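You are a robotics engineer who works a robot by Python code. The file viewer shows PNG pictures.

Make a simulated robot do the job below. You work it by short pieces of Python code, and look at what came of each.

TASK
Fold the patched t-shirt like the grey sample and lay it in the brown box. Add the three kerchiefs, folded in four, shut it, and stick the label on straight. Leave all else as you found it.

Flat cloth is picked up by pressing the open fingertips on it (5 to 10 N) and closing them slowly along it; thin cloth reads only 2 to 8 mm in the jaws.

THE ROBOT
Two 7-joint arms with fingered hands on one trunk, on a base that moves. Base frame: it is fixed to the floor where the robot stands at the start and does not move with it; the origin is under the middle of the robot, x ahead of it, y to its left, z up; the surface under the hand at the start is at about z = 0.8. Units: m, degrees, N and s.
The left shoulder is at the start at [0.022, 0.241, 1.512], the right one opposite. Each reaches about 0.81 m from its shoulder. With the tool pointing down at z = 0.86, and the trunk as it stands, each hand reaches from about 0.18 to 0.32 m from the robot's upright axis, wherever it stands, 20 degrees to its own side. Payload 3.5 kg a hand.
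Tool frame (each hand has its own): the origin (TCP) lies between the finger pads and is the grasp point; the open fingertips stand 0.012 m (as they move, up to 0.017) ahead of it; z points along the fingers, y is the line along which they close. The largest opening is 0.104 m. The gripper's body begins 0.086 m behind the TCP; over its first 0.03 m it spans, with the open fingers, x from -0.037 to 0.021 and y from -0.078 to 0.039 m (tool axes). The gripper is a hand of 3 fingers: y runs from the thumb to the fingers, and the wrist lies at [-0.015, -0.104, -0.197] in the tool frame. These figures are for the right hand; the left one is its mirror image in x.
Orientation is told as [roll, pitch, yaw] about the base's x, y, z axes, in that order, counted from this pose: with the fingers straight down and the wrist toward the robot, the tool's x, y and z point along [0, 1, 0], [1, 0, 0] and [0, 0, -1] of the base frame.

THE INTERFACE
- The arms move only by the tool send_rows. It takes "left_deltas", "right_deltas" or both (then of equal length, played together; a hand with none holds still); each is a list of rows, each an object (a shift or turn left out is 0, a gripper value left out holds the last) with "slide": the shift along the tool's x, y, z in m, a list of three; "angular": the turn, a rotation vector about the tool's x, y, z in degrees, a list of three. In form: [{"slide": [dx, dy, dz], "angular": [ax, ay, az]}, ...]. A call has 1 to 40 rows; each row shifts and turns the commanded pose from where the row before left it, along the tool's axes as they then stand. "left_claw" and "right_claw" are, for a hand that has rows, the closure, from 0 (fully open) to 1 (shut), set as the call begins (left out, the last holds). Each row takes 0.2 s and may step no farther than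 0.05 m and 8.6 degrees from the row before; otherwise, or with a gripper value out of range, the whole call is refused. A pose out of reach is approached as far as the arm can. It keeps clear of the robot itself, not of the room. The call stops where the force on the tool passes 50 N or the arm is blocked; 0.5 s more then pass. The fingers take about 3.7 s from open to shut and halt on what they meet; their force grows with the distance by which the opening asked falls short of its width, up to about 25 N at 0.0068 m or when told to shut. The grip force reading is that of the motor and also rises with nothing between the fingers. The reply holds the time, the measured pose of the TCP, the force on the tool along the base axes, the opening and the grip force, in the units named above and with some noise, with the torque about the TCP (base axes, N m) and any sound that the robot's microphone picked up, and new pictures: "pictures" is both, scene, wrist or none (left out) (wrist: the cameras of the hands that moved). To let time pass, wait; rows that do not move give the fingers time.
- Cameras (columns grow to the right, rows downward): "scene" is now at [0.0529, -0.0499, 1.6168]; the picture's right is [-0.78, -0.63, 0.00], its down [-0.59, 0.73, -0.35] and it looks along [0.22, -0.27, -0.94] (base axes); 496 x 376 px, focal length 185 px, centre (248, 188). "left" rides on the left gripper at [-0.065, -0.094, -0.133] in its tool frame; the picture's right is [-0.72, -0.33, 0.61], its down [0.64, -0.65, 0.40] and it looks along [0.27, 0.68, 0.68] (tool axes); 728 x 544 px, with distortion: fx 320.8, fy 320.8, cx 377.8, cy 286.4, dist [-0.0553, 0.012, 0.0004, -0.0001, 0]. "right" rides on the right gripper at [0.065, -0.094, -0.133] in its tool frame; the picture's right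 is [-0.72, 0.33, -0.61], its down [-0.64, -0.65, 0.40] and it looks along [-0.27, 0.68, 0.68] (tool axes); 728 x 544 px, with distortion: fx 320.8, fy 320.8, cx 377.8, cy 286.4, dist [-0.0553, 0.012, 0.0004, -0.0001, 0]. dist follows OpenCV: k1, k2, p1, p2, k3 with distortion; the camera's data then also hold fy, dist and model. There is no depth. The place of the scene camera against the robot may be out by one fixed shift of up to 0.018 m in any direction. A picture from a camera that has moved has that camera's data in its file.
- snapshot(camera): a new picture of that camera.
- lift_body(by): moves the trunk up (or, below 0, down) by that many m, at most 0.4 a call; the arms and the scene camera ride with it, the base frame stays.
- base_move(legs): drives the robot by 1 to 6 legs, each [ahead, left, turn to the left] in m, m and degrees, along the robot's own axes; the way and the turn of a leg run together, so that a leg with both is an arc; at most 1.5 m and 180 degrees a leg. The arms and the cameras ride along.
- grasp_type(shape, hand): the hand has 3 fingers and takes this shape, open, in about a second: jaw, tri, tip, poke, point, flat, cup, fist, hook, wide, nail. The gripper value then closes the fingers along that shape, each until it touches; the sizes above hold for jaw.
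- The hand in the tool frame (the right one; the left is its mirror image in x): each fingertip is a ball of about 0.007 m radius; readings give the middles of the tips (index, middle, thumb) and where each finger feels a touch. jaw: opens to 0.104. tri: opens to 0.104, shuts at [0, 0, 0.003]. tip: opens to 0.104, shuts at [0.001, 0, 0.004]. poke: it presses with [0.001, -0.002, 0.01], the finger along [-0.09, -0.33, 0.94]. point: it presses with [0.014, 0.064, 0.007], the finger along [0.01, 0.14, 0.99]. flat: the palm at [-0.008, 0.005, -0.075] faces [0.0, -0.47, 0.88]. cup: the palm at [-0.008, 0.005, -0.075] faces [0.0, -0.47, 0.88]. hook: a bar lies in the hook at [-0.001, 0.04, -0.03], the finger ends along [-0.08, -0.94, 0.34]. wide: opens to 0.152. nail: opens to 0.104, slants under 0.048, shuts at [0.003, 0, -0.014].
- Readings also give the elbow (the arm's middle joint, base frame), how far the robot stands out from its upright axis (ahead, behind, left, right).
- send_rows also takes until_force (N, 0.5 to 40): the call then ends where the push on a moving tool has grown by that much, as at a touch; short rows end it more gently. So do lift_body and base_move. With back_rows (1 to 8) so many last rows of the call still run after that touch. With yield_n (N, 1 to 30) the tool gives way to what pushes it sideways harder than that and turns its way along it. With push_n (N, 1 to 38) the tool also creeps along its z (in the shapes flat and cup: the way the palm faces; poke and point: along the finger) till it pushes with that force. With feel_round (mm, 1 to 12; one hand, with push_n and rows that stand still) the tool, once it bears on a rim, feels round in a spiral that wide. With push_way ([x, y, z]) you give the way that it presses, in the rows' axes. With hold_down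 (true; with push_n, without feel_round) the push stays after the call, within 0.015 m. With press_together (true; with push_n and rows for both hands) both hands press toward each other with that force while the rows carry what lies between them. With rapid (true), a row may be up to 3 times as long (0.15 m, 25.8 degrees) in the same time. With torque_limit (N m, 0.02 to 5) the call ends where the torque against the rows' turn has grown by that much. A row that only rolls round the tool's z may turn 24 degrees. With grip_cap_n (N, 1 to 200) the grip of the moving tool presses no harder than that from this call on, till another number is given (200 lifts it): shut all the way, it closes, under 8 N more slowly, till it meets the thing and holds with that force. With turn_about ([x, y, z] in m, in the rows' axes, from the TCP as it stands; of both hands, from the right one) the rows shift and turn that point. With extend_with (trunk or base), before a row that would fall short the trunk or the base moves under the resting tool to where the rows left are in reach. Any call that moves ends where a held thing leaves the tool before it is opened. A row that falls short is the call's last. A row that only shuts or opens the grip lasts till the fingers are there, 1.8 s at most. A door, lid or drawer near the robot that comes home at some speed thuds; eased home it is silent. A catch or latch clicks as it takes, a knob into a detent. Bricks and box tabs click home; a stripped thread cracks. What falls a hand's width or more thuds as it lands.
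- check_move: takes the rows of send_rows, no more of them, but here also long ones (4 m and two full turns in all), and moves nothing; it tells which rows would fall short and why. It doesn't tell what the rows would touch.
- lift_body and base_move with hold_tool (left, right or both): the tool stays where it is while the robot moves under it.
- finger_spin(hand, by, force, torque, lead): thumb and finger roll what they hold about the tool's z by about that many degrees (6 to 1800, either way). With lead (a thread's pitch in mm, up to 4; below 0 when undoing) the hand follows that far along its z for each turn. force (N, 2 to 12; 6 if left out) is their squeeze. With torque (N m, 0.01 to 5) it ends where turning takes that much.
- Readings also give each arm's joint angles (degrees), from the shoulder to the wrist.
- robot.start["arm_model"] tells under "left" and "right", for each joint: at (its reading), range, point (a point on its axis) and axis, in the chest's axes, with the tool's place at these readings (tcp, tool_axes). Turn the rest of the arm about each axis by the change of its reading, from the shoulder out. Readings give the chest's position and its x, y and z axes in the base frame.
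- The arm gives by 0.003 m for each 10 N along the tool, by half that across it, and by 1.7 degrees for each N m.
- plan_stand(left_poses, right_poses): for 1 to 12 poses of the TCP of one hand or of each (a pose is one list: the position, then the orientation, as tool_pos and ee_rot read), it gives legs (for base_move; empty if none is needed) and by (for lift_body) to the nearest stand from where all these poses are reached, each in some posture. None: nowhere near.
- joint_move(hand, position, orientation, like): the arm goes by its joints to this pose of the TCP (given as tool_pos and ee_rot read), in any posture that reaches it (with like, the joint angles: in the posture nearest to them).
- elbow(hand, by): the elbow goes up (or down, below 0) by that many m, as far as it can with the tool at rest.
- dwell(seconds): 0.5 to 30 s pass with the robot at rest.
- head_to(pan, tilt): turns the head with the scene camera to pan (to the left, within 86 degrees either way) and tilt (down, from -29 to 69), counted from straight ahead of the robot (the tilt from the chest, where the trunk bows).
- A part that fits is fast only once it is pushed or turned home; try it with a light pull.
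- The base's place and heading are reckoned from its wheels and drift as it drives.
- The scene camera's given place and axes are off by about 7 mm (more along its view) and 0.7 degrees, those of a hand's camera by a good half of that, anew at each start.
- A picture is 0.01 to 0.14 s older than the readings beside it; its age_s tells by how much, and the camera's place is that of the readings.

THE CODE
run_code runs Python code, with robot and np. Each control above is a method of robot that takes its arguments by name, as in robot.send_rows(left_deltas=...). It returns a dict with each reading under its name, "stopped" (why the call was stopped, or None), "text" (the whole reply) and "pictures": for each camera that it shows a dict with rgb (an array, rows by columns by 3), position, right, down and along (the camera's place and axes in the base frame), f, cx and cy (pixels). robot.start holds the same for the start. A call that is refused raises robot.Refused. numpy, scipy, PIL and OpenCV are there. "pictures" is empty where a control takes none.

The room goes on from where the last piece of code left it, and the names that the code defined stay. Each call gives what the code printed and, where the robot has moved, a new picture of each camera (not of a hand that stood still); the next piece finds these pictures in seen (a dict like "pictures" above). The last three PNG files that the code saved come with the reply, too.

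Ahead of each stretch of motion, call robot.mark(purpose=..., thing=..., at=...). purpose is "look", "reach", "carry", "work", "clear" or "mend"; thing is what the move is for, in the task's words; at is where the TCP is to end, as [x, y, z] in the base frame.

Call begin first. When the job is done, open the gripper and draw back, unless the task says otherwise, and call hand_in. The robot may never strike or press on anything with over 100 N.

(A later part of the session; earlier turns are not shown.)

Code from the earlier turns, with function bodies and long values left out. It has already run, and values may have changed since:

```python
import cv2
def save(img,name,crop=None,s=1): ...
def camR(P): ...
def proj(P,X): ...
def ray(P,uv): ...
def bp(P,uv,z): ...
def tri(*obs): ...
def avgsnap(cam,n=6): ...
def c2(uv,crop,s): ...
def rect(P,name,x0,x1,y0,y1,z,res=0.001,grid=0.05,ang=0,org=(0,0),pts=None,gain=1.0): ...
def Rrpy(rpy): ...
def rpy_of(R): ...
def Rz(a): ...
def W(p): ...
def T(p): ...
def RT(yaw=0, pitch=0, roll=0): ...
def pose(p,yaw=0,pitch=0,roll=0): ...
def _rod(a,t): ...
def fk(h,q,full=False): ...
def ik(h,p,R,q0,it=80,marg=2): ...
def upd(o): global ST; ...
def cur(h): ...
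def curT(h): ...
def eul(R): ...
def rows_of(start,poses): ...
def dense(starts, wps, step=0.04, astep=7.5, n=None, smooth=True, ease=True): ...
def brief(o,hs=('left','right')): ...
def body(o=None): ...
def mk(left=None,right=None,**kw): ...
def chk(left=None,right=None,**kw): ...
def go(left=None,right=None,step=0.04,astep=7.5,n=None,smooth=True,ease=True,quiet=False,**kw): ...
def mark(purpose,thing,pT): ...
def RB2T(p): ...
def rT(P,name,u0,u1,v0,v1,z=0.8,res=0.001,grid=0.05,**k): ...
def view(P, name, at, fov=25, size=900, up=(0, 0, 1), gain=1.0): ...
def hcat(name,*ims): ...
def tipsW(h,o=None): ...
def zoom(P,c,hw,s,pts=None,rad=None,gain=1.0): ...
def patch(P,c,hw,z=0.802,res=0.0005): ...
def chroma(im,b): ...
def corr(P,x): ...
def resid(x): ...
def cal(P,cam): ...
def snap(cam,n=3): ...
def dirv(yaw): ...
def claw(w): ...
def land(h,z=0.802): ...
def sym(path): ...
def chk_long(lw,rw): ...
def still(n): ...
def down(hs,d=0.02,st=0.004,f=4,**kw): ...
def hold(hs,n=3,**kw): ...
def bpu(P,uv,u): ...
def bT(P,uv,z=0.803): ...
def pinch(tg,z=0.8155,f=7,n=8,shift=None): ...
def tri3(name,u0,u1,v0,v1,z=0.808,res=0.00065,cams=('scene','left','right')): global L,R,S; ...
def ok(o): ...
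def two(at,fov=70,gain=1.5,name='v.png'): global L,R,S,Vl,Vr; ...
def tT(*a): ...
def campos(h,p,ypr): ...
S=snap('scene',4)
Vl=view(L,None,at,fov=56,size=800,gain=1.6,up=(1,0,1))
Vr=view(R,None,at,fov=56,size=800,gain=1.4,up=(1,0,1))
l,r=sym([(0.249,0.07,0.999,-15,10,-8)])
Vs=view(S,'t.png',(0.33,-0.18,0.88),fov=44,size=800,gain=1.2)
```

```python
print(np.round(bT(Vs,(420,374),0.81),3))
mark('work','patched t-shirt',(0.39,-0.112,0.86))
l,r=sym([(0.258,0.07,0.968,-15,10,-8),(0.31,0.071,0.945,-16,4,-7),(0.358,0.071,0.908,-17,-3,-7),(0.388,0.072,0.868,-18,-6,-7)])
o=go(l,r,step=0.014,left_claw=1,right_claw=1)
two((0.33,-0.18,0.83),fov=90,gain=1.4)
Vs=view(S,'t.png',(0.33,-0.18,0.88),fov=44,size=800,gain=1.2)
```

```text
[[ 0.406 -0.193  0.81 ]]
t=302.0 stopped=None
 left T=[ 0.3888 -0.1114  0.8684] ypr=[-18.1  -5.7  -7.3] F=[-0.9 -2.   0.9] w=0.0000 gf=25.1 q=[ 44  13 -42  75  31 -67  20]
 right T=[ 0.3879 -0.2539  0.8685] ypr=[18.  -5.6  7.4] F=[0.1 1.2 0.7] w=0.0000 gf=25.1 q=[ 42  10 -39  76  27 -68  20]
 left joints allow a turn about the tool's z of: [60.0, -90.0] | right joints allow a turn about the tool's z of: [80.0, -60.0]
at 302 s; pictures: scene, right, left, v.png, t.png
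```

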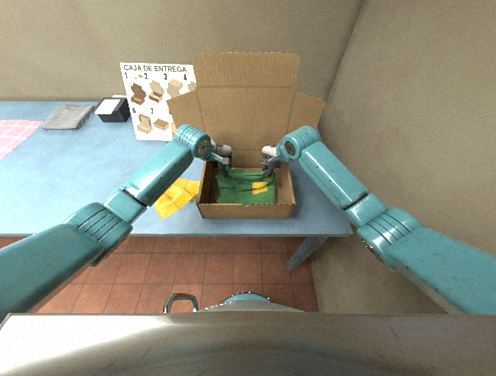

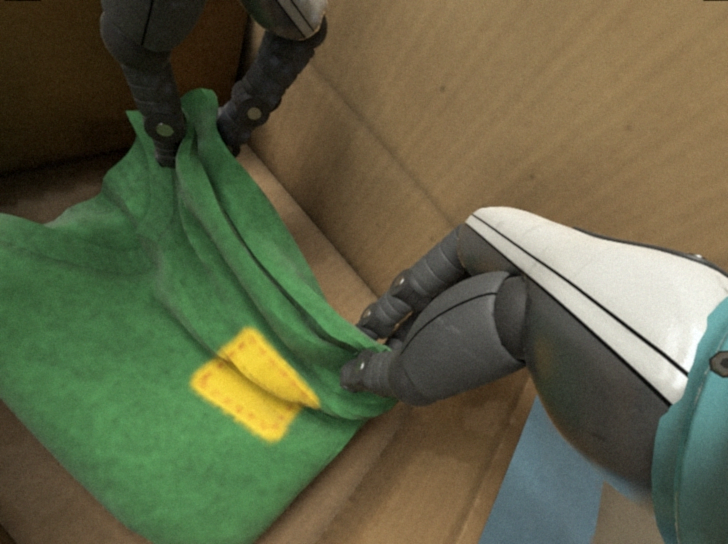

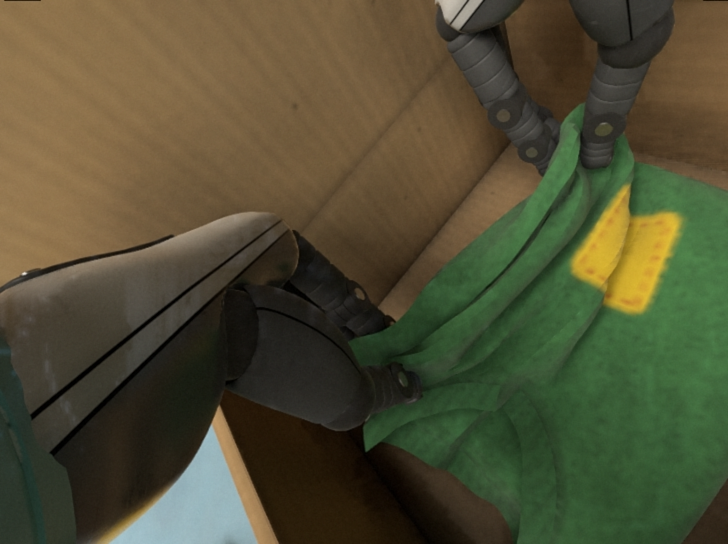

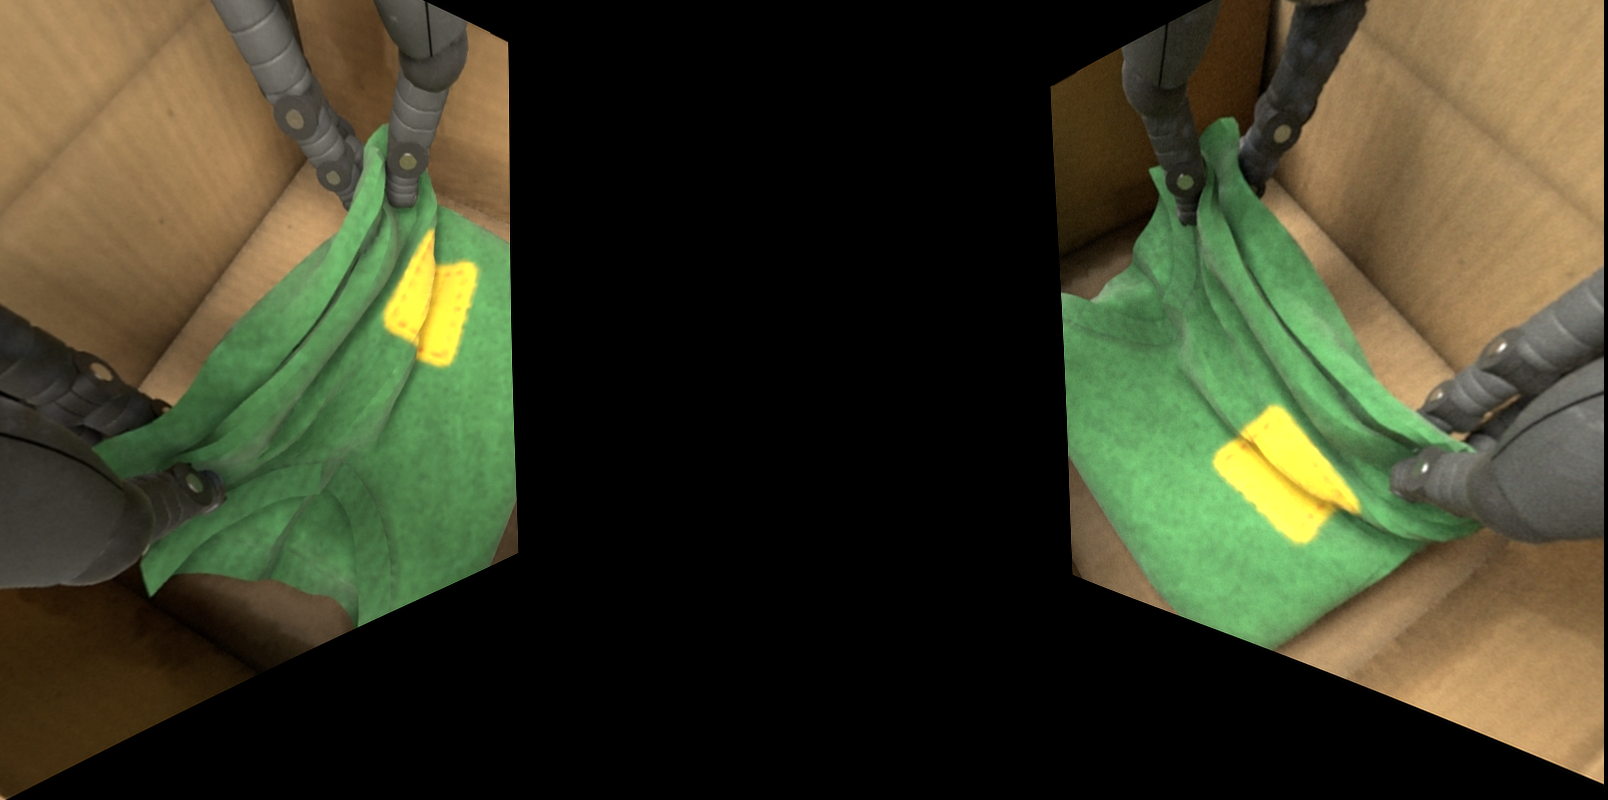

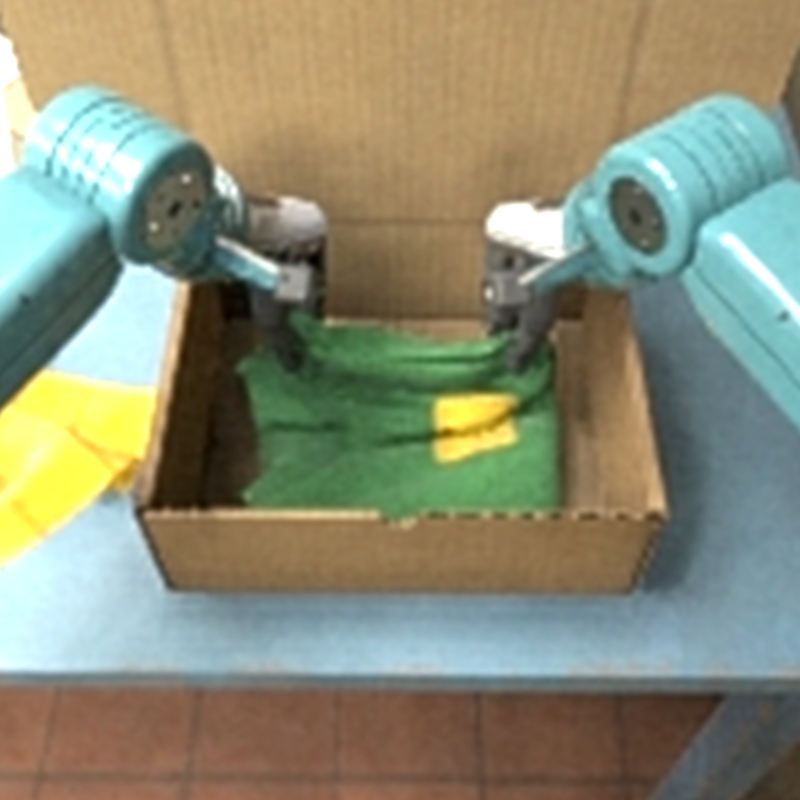

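```python
tri3('t.png',0.22,0.49,-0.34,-0.02,z=0.815,res=0.0005,cams=('left','right'))
print('patch',tT((Vl,(447,366)),(Vr,(410,460))),tT((Vl,(477,266)),(Vr,(500,545))),tT((Vl,(384,322)),(Vr,(472,404))))
print('knuckle R',tT((Vl,(294,118)),(Vr,(694,346))))
print('edge',np.round(bT(Vr,(268,458),0.812),3),np.round(bT(Vr,(372,610),0.812),3),np.round(bT(Vl,(517,505),0.812),3),np.round(bT(Vl,(492,562),0.812),3))
print(T(tipsW('left')),T(tipsW('right')))
```

```text
patch (array([ 0.3181, -0.2073,  0.8276]), [array([0.1, 0. ]), array([ 0.1, -0. ])]) (array([ 0.3286, -0.2595,  0.8373]), [array([-0.6, -0.4]), array([-0.7,  0.4])]) (array([ 0.3518, -0.2043,  0.8492]), [array([-0.7, -0.5]), array([-0.8,  0.5])])
knuckle R (array([ 0.4037, -0.2362,  0.9041]), [array([0.2, 0.2]), array([ 0.3, -0.2])])
edge [[ 0.259 -0.164  0.812]] [[ 0.267 -0.254  0.812]] [[ 0.256 -0.165  0.812]] [[ 0.256 -0.135  0.812]]
[[ 0.3865 -0.117   0.8658]
 [ 0.3931 -0.1006  0.8631]
 [ 0.3726 -0.107   0.8661]] [[ 0.3885 -0.2468  0.8652]
 [ 0.3955 -0.266   0.8627]
 [ 0.3734 -0.2587  0.866 ]]
at 302 s; pictures: t.png
```

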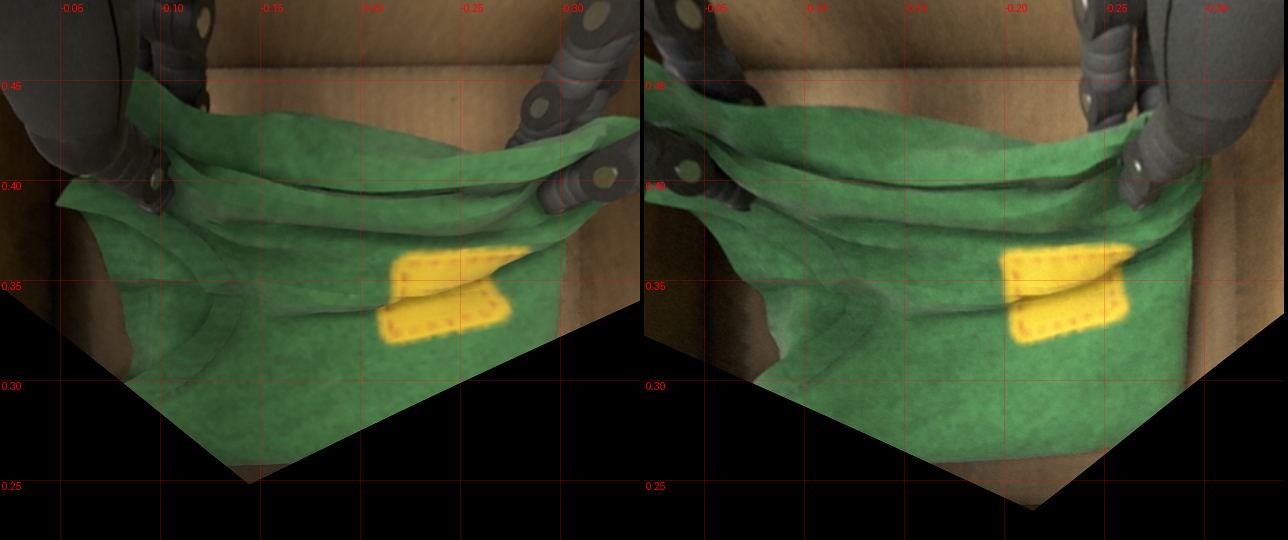

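```python
mark('carry','patched t-shirt',(0.416,-0.11,0.843))
l,r=sym([(0.405,0.073,0.857,-18,-8,-7),(0.417,0.073,0.843,-18,-8,-7)])
o=go(l,r,step=0.008,left_claw=1,right_claw=1)
two((0.36,-0.18,0.83),fov=90,gain=1.4)
tri3('t.png',0.22,0.49,-0.34,-0.02,z=0.825,res=0.0005,cams=('scene','left','right'))
```

```text
t=304.0 stopped=None
 left T=[ 0.4166 -0.1094  0.8426] ypr=[-17.8  -7.9  -6.9] F=[-0.5 -2.5  0.6] w=0.0000 gf=25.3 q=[ 49   8 -42  58  33 -61  14]
 right T=[ 0.4172 -0.2555  0.8432] ypr=[17.9 -7.9  7. ] F=[0.3 2.1 1. ] w=0.0000 gf=24.7 q=[ 48   5 -39  58  29 -62  14]
 left joints allow a turn about the tool's z of: [40.0, -60.0] | right joints allow a turn about the tool's z of: [60.0, -40.0]
at 304 s; pictures: scene, right, left, v.png, t.png
```

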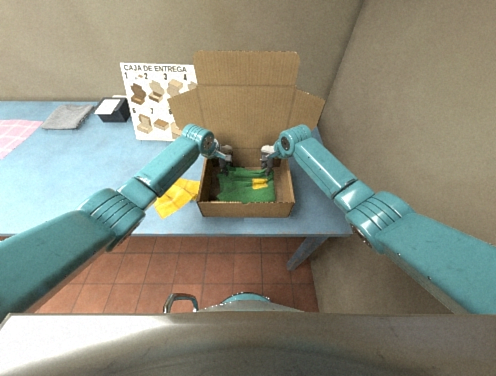

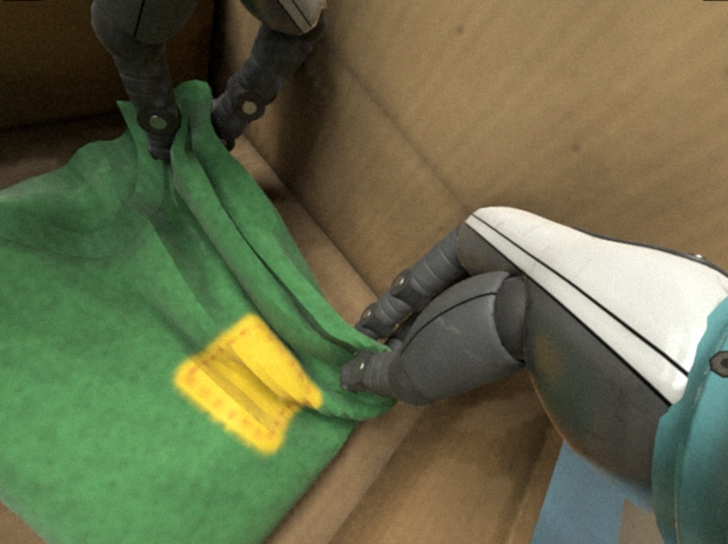

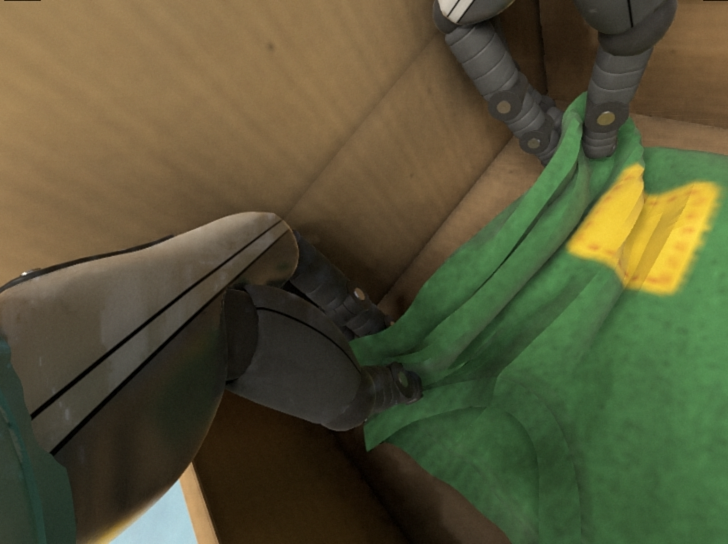

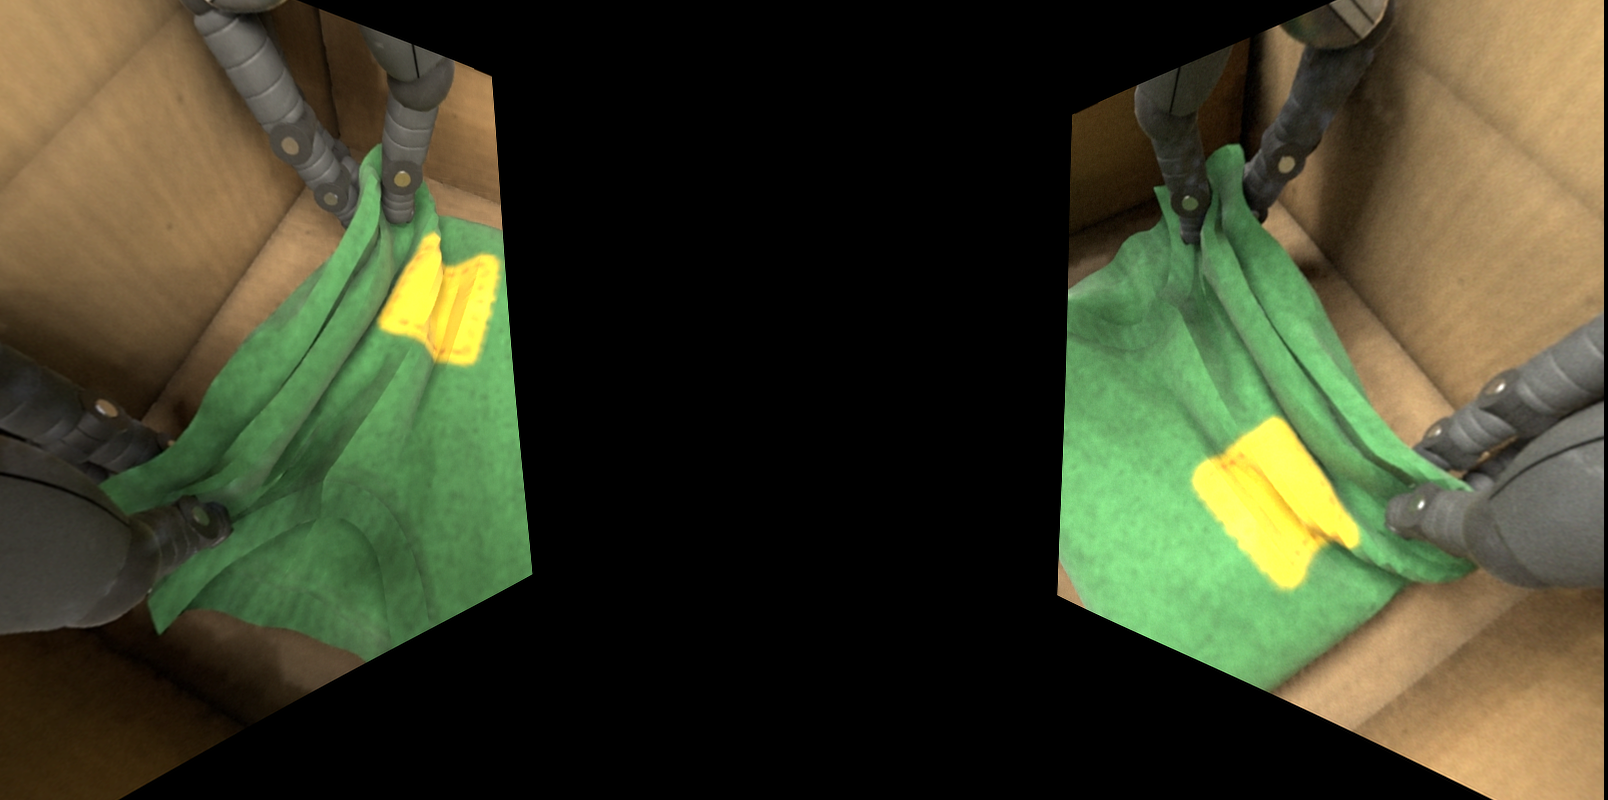

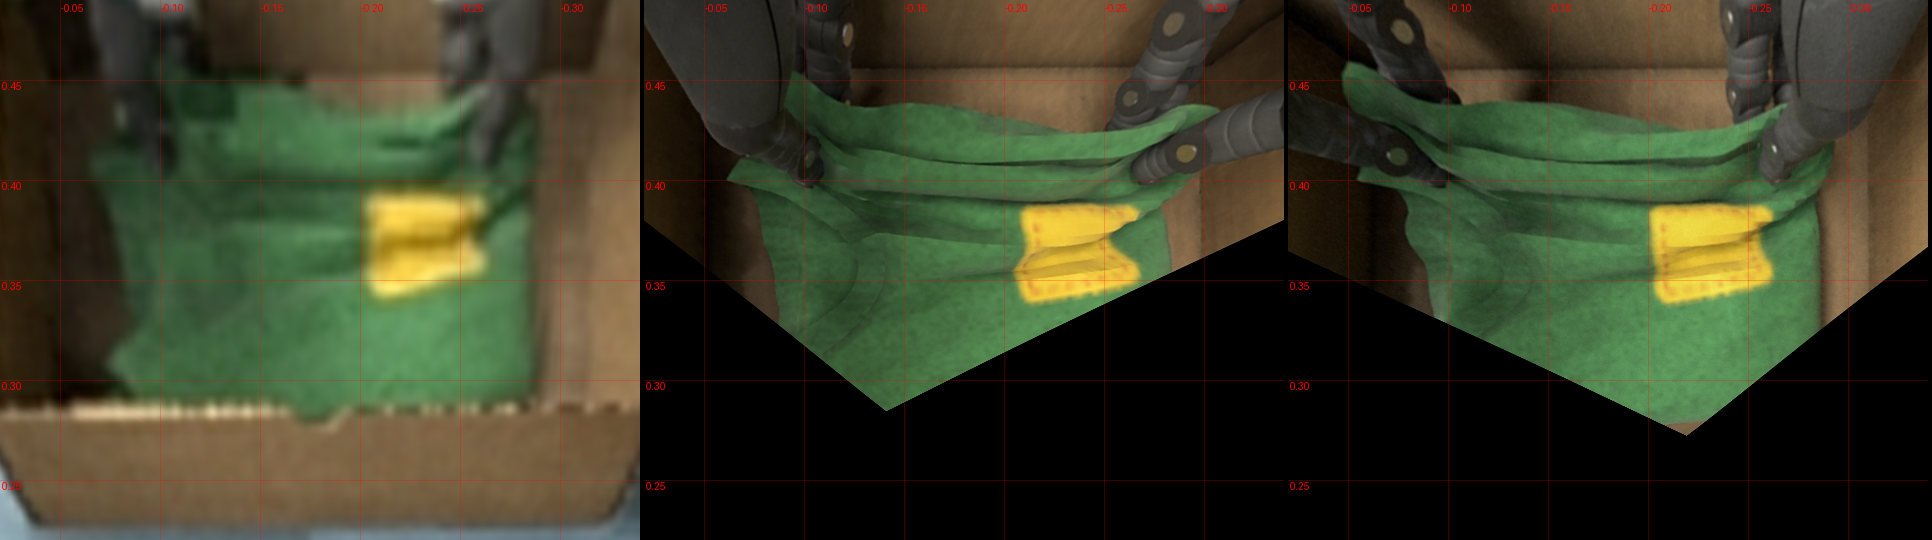

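```python
mark('clear','patched t-shirt',(0.37,-0.09,0.96))
l,r=sym([(0.417,0.073,0.845,-18,-1,-7)])
o=go(l,r,n=6,left_claw=claw(0.036),right_claw=claw(0.036))
l,r=sym([(0.42,0.075,0.875,-18,3,-7),(0.395,0.085,0.93,-18,5,-5),(0.36,0.10,0.975,-18,5,-3)])
o=go(l,r,step=0.016,left_claw=claw(0.036),right_claw=claw(0.036))
tri3('t.png',0.22,0.49,-0.34,-0.02,z=0.822,res=0.0005,cams=('scene','left','right'))
```

```text
t=305.8 stopped=None
 left T=[ 0.4175 -0.1091  0.8451] ypr=[-18.1  -1.2  -6.9] F=[-0.3  0.3 -0.4] w=0.0375 gf=0.2 q=[ 44  11 -41  66  30 -56  16]
 right T=[ 0.417  -0.2559  0.8449] ypr=[18.2 -1.5  6.7] F=[0.7 0.4 0.4] w=0.0328 gf=3.3 q=[ 44   8 -39  66  26 -58  16]
 left joints allow a turn about the tool's z of: [50.0, -80.0] | right joints allow a turn about the tool's z of: [70.0, -50.0]
t=308.6 stopped=None
 left T=[ 0.359  -0.0824  0.9741] ypr=[-18.2   4.9  -3.3] F=[ 0.3  0.3 -0.5] w=0.0375 gf=0.0 q=[ 41  24 -39 106  27 -78  28]
 right T=[ 0.3597 -0.2836  0.9745] ypr=[18.1  5.2  3.4] F=[0.5 0.  0.3] w=0.0361 gf=0.0 q=[ 39  20 -36 106  24 -80  27]
 left joints allow a turn about the tool's z of: [130.0, -90.0] | right joints allow a turn about the tool's z of: [80.0, -130.0]
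at 309 s; pictures: scene, right, left, t.png
```

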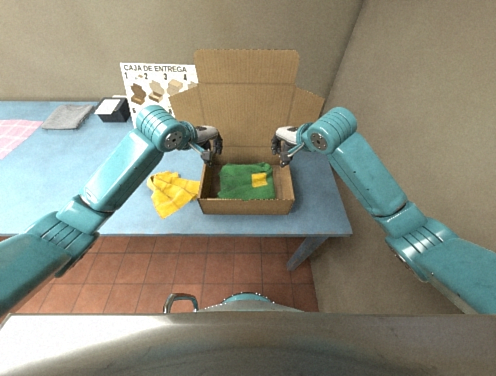

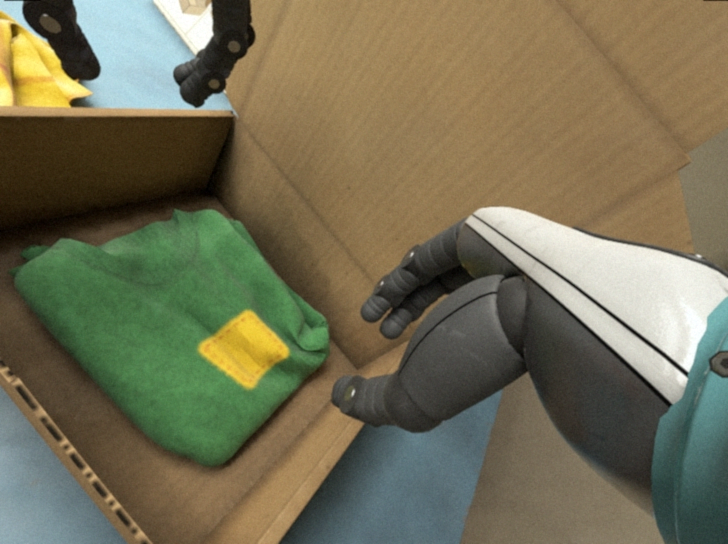

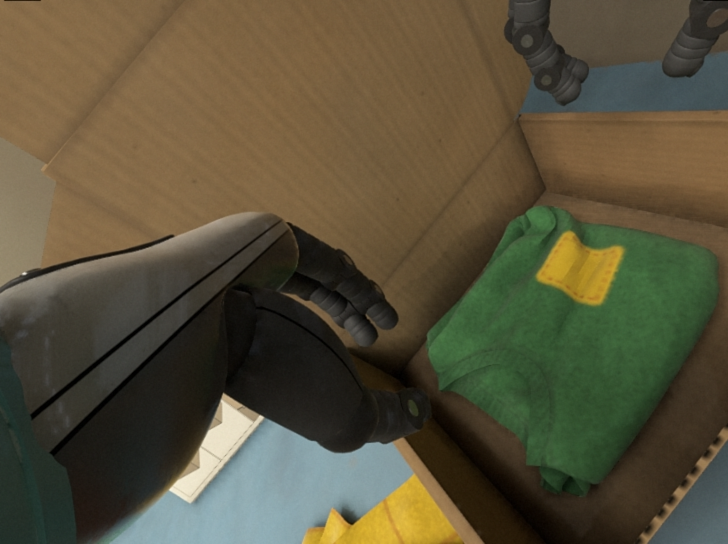

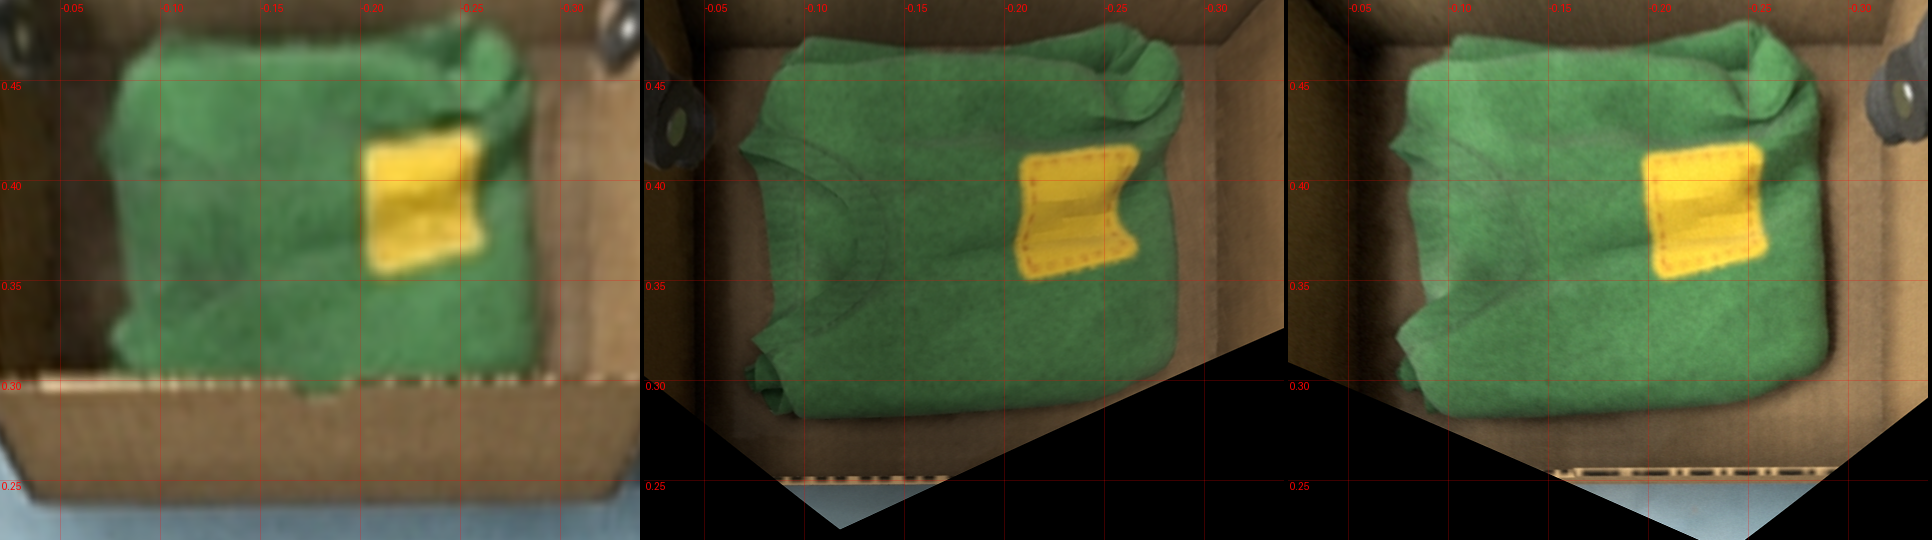

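```python
L=snap('left',4);R=snap('right',4);S=snap('scene',4)
at=(0.40,-0.2,0.825)
Vl=view(L,None,at,fov=60,size=800,gain=1.7,up=(1,0,0.3));Vr=view(R,None,at,fov=60,size=800,gain=1.7,up=(1,0,0.3)); hcat('v.png',Vl,Vr)
# dense height by plane sweep
def sweep(Ps,u0,u1,v0,v1,zs,res=0.001,win=13):
    us=np.arange(u1,u0,-res); vs=np.arange(v1,v0,-res); U,V=np.meshgrid(us,vs,indexing='ij'); best=[]
    Wm=np.array([W([1,0,0]),W([0,1,0]),W([0,0,1])])
    G=[cv2.GaussianBlur(P['rgb'].astype(np.float32).mean(2),(0,0),0.8) for P in Ps]
    for z in zs:
        X=np.stack([U,V,np.full_like(U,z)],-1).reshape(-1,3)@Wm; I=[]
        for P,g in zip(Ps,G):
            q=(proj(P,X)-0.5).astype(np.float32).reshape(*U.shape,2); a=cv2.remap(g,q[...,0],q[...,1],cv2.INTER_LINEAR); a=np.log(a+5); a=a-cv2.GaussianBlur(a,(0,0),4); I.append(a)
        b=lambda x: cv2.GaussianBlur(x,(0,0),win/2)
        best.append(b(I[0]*I[1])/np.sqrt(b(I[0]**2)*b(I[1]**2)+1e-9))
    B=np.array(best); return us,vs,np.array(zs)[B.argmax(0)],B.max(0)
us,vs,Z,C=sweep([L,R],0.28,0.48,-0.30,-0.07,np.arange(0.80,0.875,0.002))
np.set_printoptions(linewidth=200)
print('v',np.round(vs[5::15],3))
for i in range(5,len(us),12): print(round(us[i],3),np.where(C[i,5::15]>0.35,np.round((Z[i,5::15]-0.804)*1000),-1).astype(int))
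Vs=view(S,'t.png',(0.33,-0.18,0.88),fov=44,size=800,gain=1.2)
```

```text
v [-0.075 -0.09  -0.105 -0.12  -0.135 -0.15  -0.165 -0.18  -0.195 -0.21  -0.225 -0.24  -0.255 -0.27  -0.285]
0.475 [16 14 12 10  8  4  4  2  2 -2 28 32 30 30 24]
0.463 [20 30 12 20 20 18 26 32 28 30 30 32 30 38 30]
0.451 [22 24 14 26 26 24 36 36 32 30 30 28 20 42 38]
0.439 [20 22 26 30 32 34 36 38 38 36 36 32 44 36 46]
0.427 [14 12 12 46 26 26 58 58 26 24 34 32 34 36 -1]
0.415 [ 8 10 14 18 24 26 70 68 34 36 36 34 34 34 52]
0.403 [10 12 16 20 22 26 30 32 36 36 38 38 34 32 52]
0.391 [-1 16 18 22 26 28 32 34 36 36 38 40 20 20 52]
0.379 [16 16 18 18 28 30 32 34 34 34 34 20 20 -1 52]
0.367 [12 14 16 18 20 22 26 24 24 24 26 28 26 52 50]
0.355 [12 14 24 18 20 20 22 24 26 26 28 30 30 52 50]
0.343 [16 56 28 28 24 24 24 24 26 26 28 30 32 -1 48]
0.331 [28 32 30 30 28 26 24 22 22 26 28 32 32 -1 48]
0.319 [20 28 30 30 28 24 24 24 24 26 30 32 30 -1 -1]
0.307 [20 22 26 28 28 26 26 26 28 28 30 -1 -1 44 -1]
0.295 [-1 22 22 26 26 28 26 26 26 28  8 -1 40 42 -1]
0.283 [-1 -1 16 22 24 26 26 38 22 20  4 50 42 40 -1]
at 309 s; pictures: v.png, t.png
```

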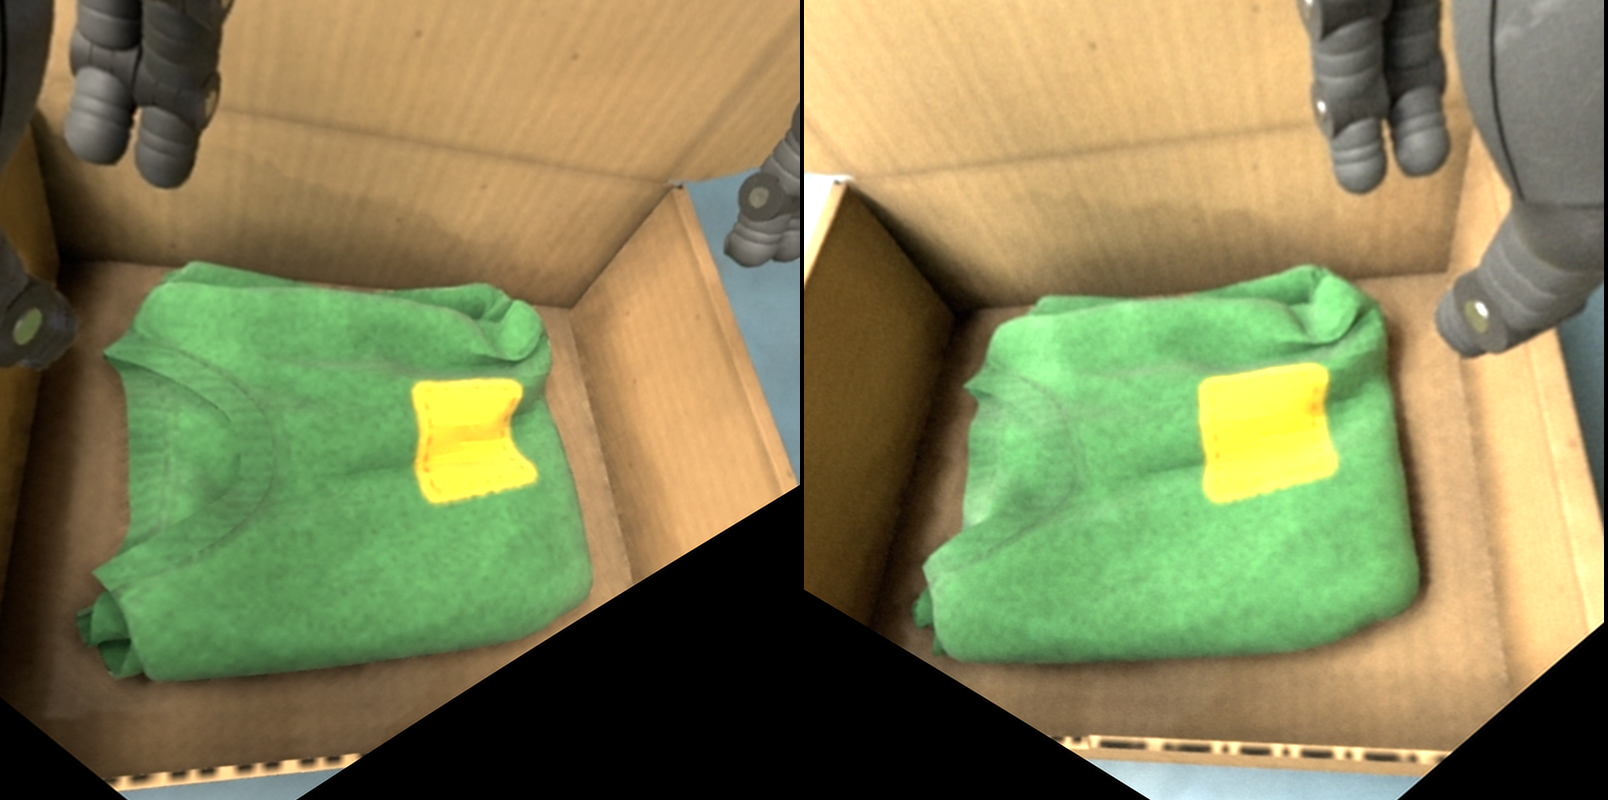

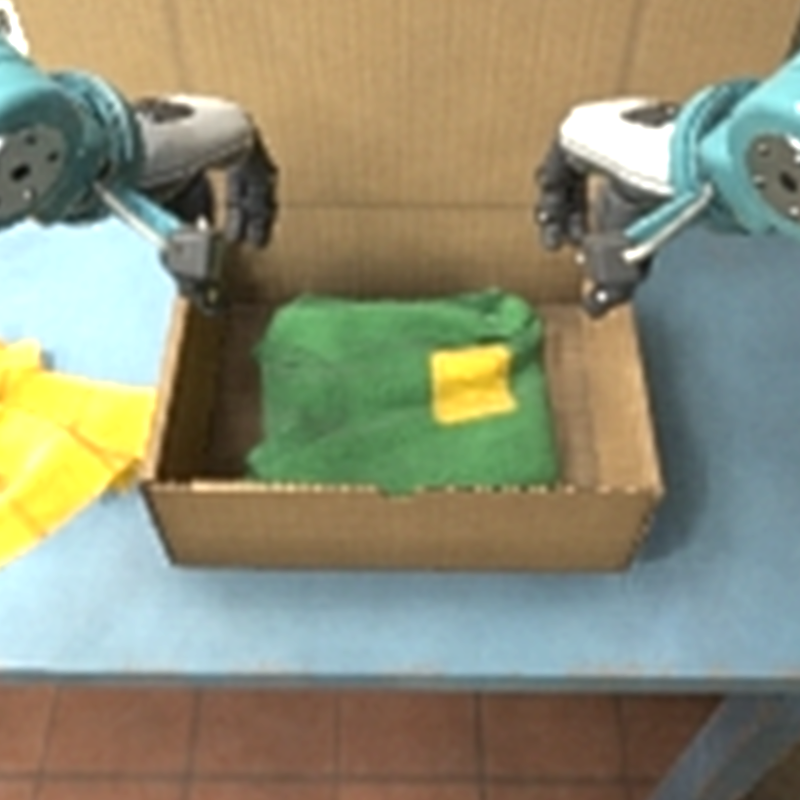

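```python
S=snap('scene',10)
print('front',np.round(bT(Vs,(143,487),0.903),3),np.round(bT(Vs,(662,490),0.903),3))
rT(S,'t.png',0.17,0.50,-0.06,0.27,z=0.81,res=0.0004,gain=0.8)
V1=view(R,None,(0.33,0.08,0.81),fov=45,size=800,gain=0.9); V2=view(L,None,(0.33,0.08,0.81),fov=60,size=800,gain=1.1,up=(1,0,0)); hcat('v.png',V1,V2)
```

```text
front [[ 0.248 -0.033  0.903]] [[ 0.251 -0.333  0.903]]
at 309 s; pictures: t.png, v.png
```

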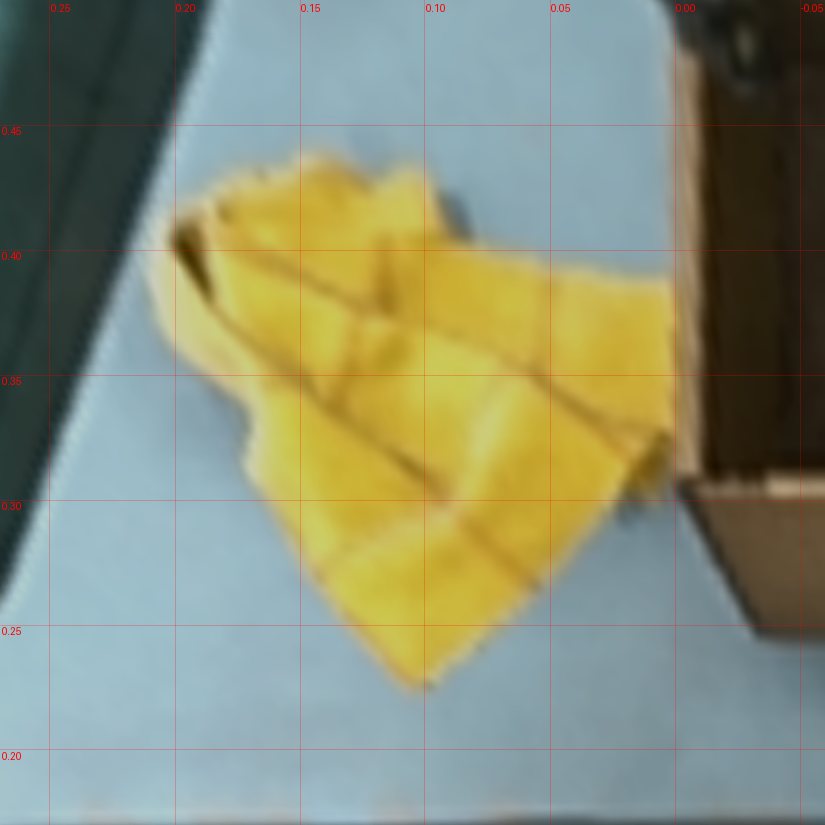

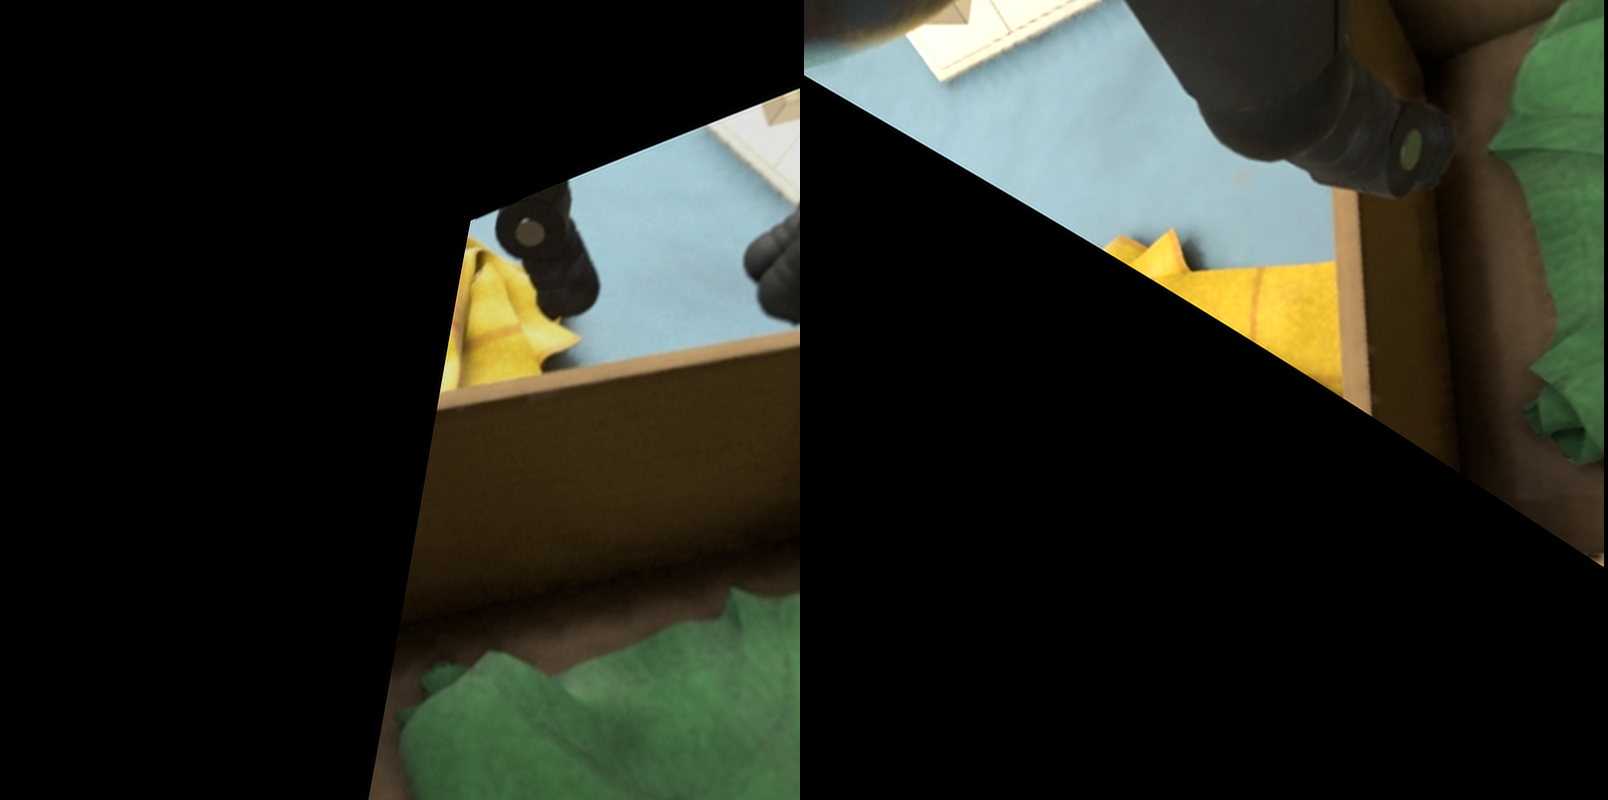

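```python
BOX=dict(u0=0.249,u1=0.485,v0=-0.333,v1=-0.033,zt=0.903)
mark('reach','yellow kerchief',(0.36,0.22,0.975))
o=upd(robot.base_move(legs=[[0,0.31,0]])); brief(o); body()
L=snap('left',3);R=snap('right',3);S=snap('scene',6)
tri3('t.png',0.17,0.50,-0.06,0.27,z=0.808,res=0.00055)
```

```text
t=311.0 stopped=None
 left T=[0.3557 0.2284 0.9743] ypr=[-17.8   4.8  -3.3] F=[0.4 0.3 0.1] w=0.0375 gf=0.1 q=[ 41  24 -39 106  27 -78  28]
 right T=[0.358  0.0284 0.9747] ypr=[18.6  5.2  3.1] F=[ 0.4 -0.2  0.7] w=0.0361 gf=0.0 q=[ 39  20 -37 106  23 -80  27]
base T [-0.171  0.115  0.   ] hd 0.9 chest T [-0.143  0.116  1.271] axes [[0.9184, -0.3873, -0.0811], [0.3885, 0.9214, -0.0003], [0.0748, -0.0313, 0.9967]] travel [-0.365, 0.389] out [0.59, 0.24, 0.42, 0.4] elbows [0.057 0.464 1.055] [ 0.064 -0.209  1.044]
at 311 s; pictures: scene, right, left, t.png
```

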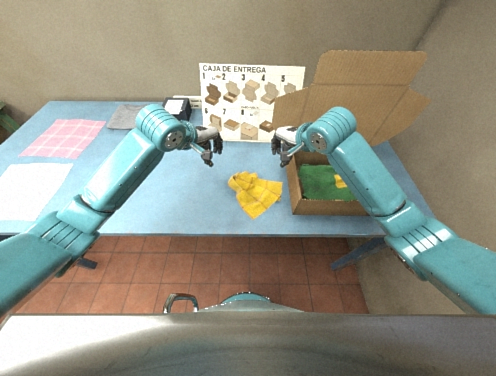

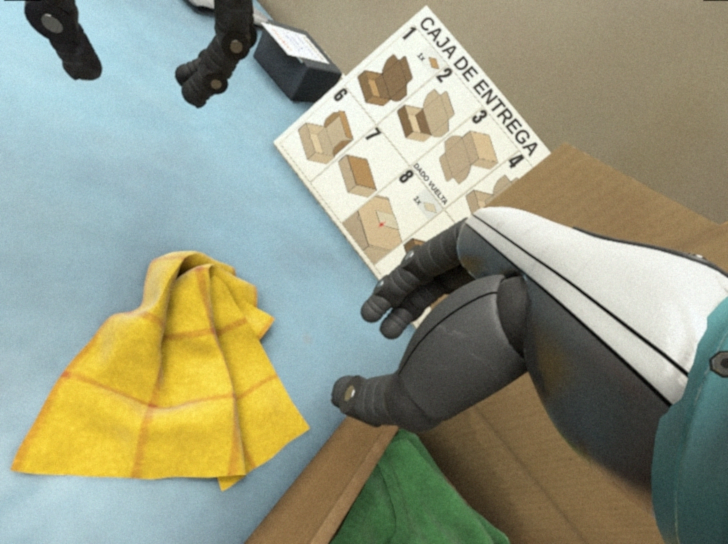

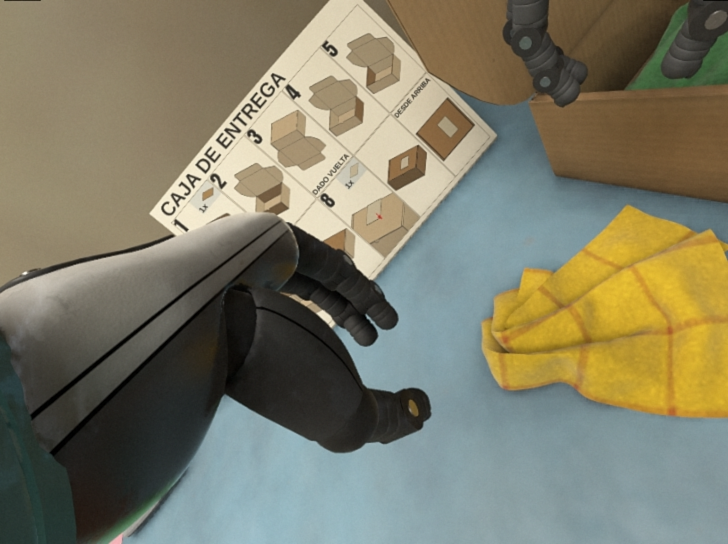

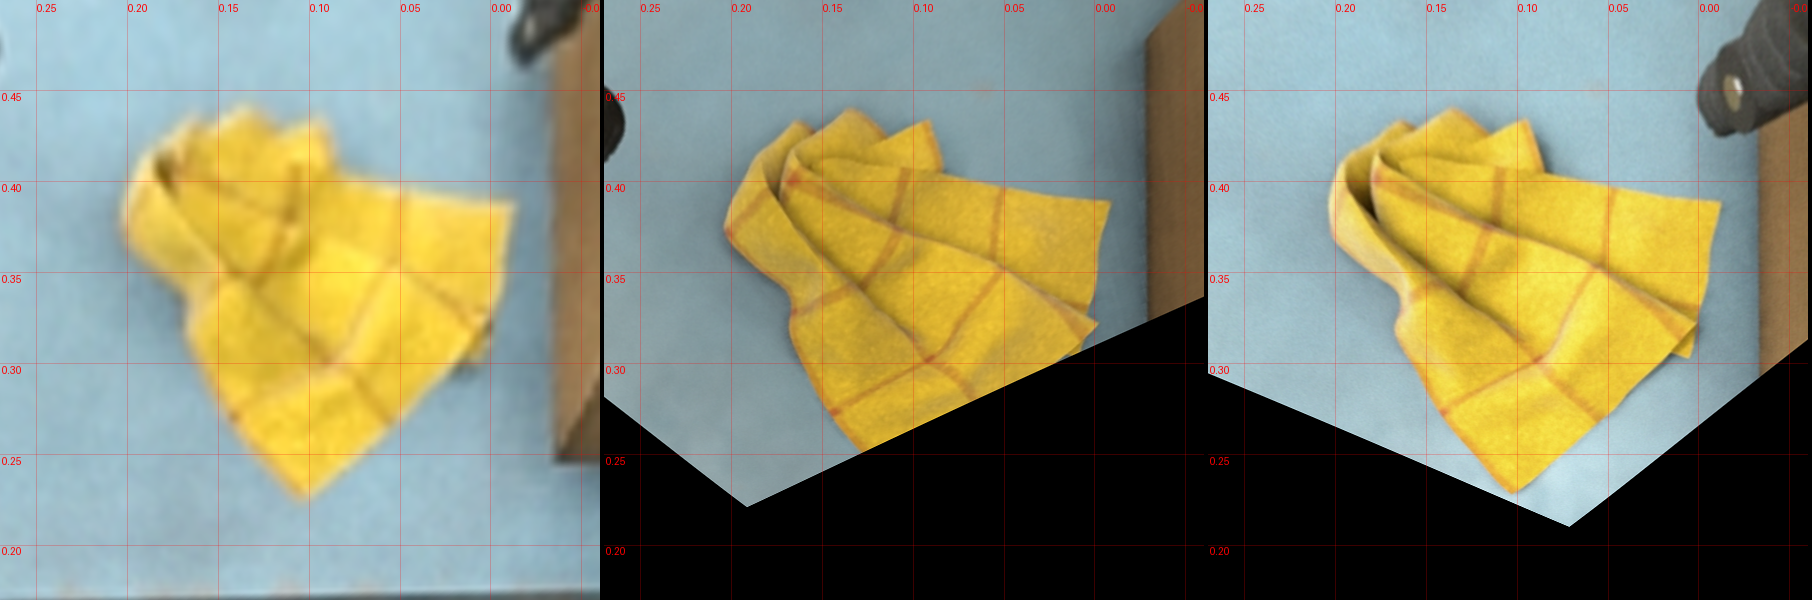

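```python
A=np.array([0.227,0.103]); e1=np.array([0.68,-0.73]); e2=np.array([0.75,0.66])
pA=A+0.027*e2+0.016*e1; print(pA)
o=chk([((0.29,0.15,0.90),(20,0,0)),((pA[0],pA[1],0.835),(38,0,0)),((pA[0],pA[1],0.815),(38,0,0)),((0.27,0.31,0.84),(15,0,0))],[((0.38,-0.0,0.985),(20,3,0)),((0.39,-0.01,0.99),(22,0,0)),((0.39,-0.01,0.99),(22,0,0)),((0.39,0.03,0.96),(22,0,0))],step=0.03)
o=chk([((0.29,0.15,0.90),(20,0,0)),((pA[0],pA[1],0.835),(38,0,0)),((pA[0],pA[1],0.815),(38,0,0))],None,step=0.03)
```

```text
[0.2581 0.1091]
16 rows: every row is in reach
left fingertips at the last pose, as now bent (base frame): [[0.396, 0.165, 0.836], [0.399, 0.182, 0.836], [0.346, 0.179, 0.837]]
right fingertips at the last pose, as now bent (base frame): [[0.394, -0.124, 0.956], [0.393, -0.141, 0.956], [0.343, -0.129, 0.957]]
10 rows: every row is in reach
left fingertips at the last pose, as now bent (base frame): [[0.306, -0.004, 0.811], [0.303, 0.013, 0.811], [0.255, -0.011, 0.812]]
at 311 s; pictures: scene
```

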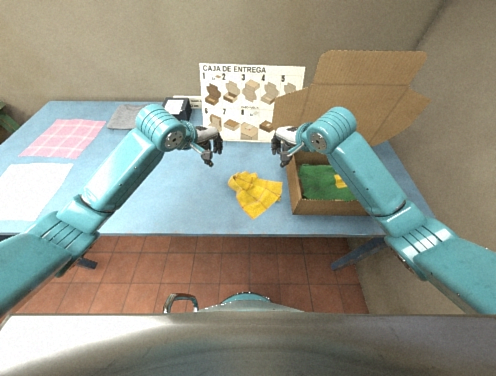

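```python
mark('reach','yellow kerchief',(pA[0],pA[1],0.813))
o=go([((0.29,0.15,0.89),(20,0,0)),((pA[0],pA[1],0.832),(38,0,0))],None,step=0.028,left_claw=claw(0.038))
L=snap('left',2);R=snap('right',2)
def marks(Ps,hs,hw=110,s=4,z=0.803,name='z.png',gain=1.0):
    ims=[]
    for P,h in zip(Ps,hs):
        pts=land(h,z); c=proj(P,pts.mean(0))[0]; ims.append(zoom(P,c,hw,s,pts,0.007,gain))
    hcat(name,*ims)
marks([L,R],['left','left'])
```

```text
t=313.1 stopped=None
 left T=[0.2581 0.1094 0.832 ] ypr=[38.2  0.3  0. ] F=[-0.3 -0.1  0.5] w=0.0386 gf=0.1 q=[  34   -6  -63   79  -15 -103   94]
 left joints allow a turn about the tool's z of: [190.0, -10.0]
at 313 s; pictures: scene, left, z.png
```

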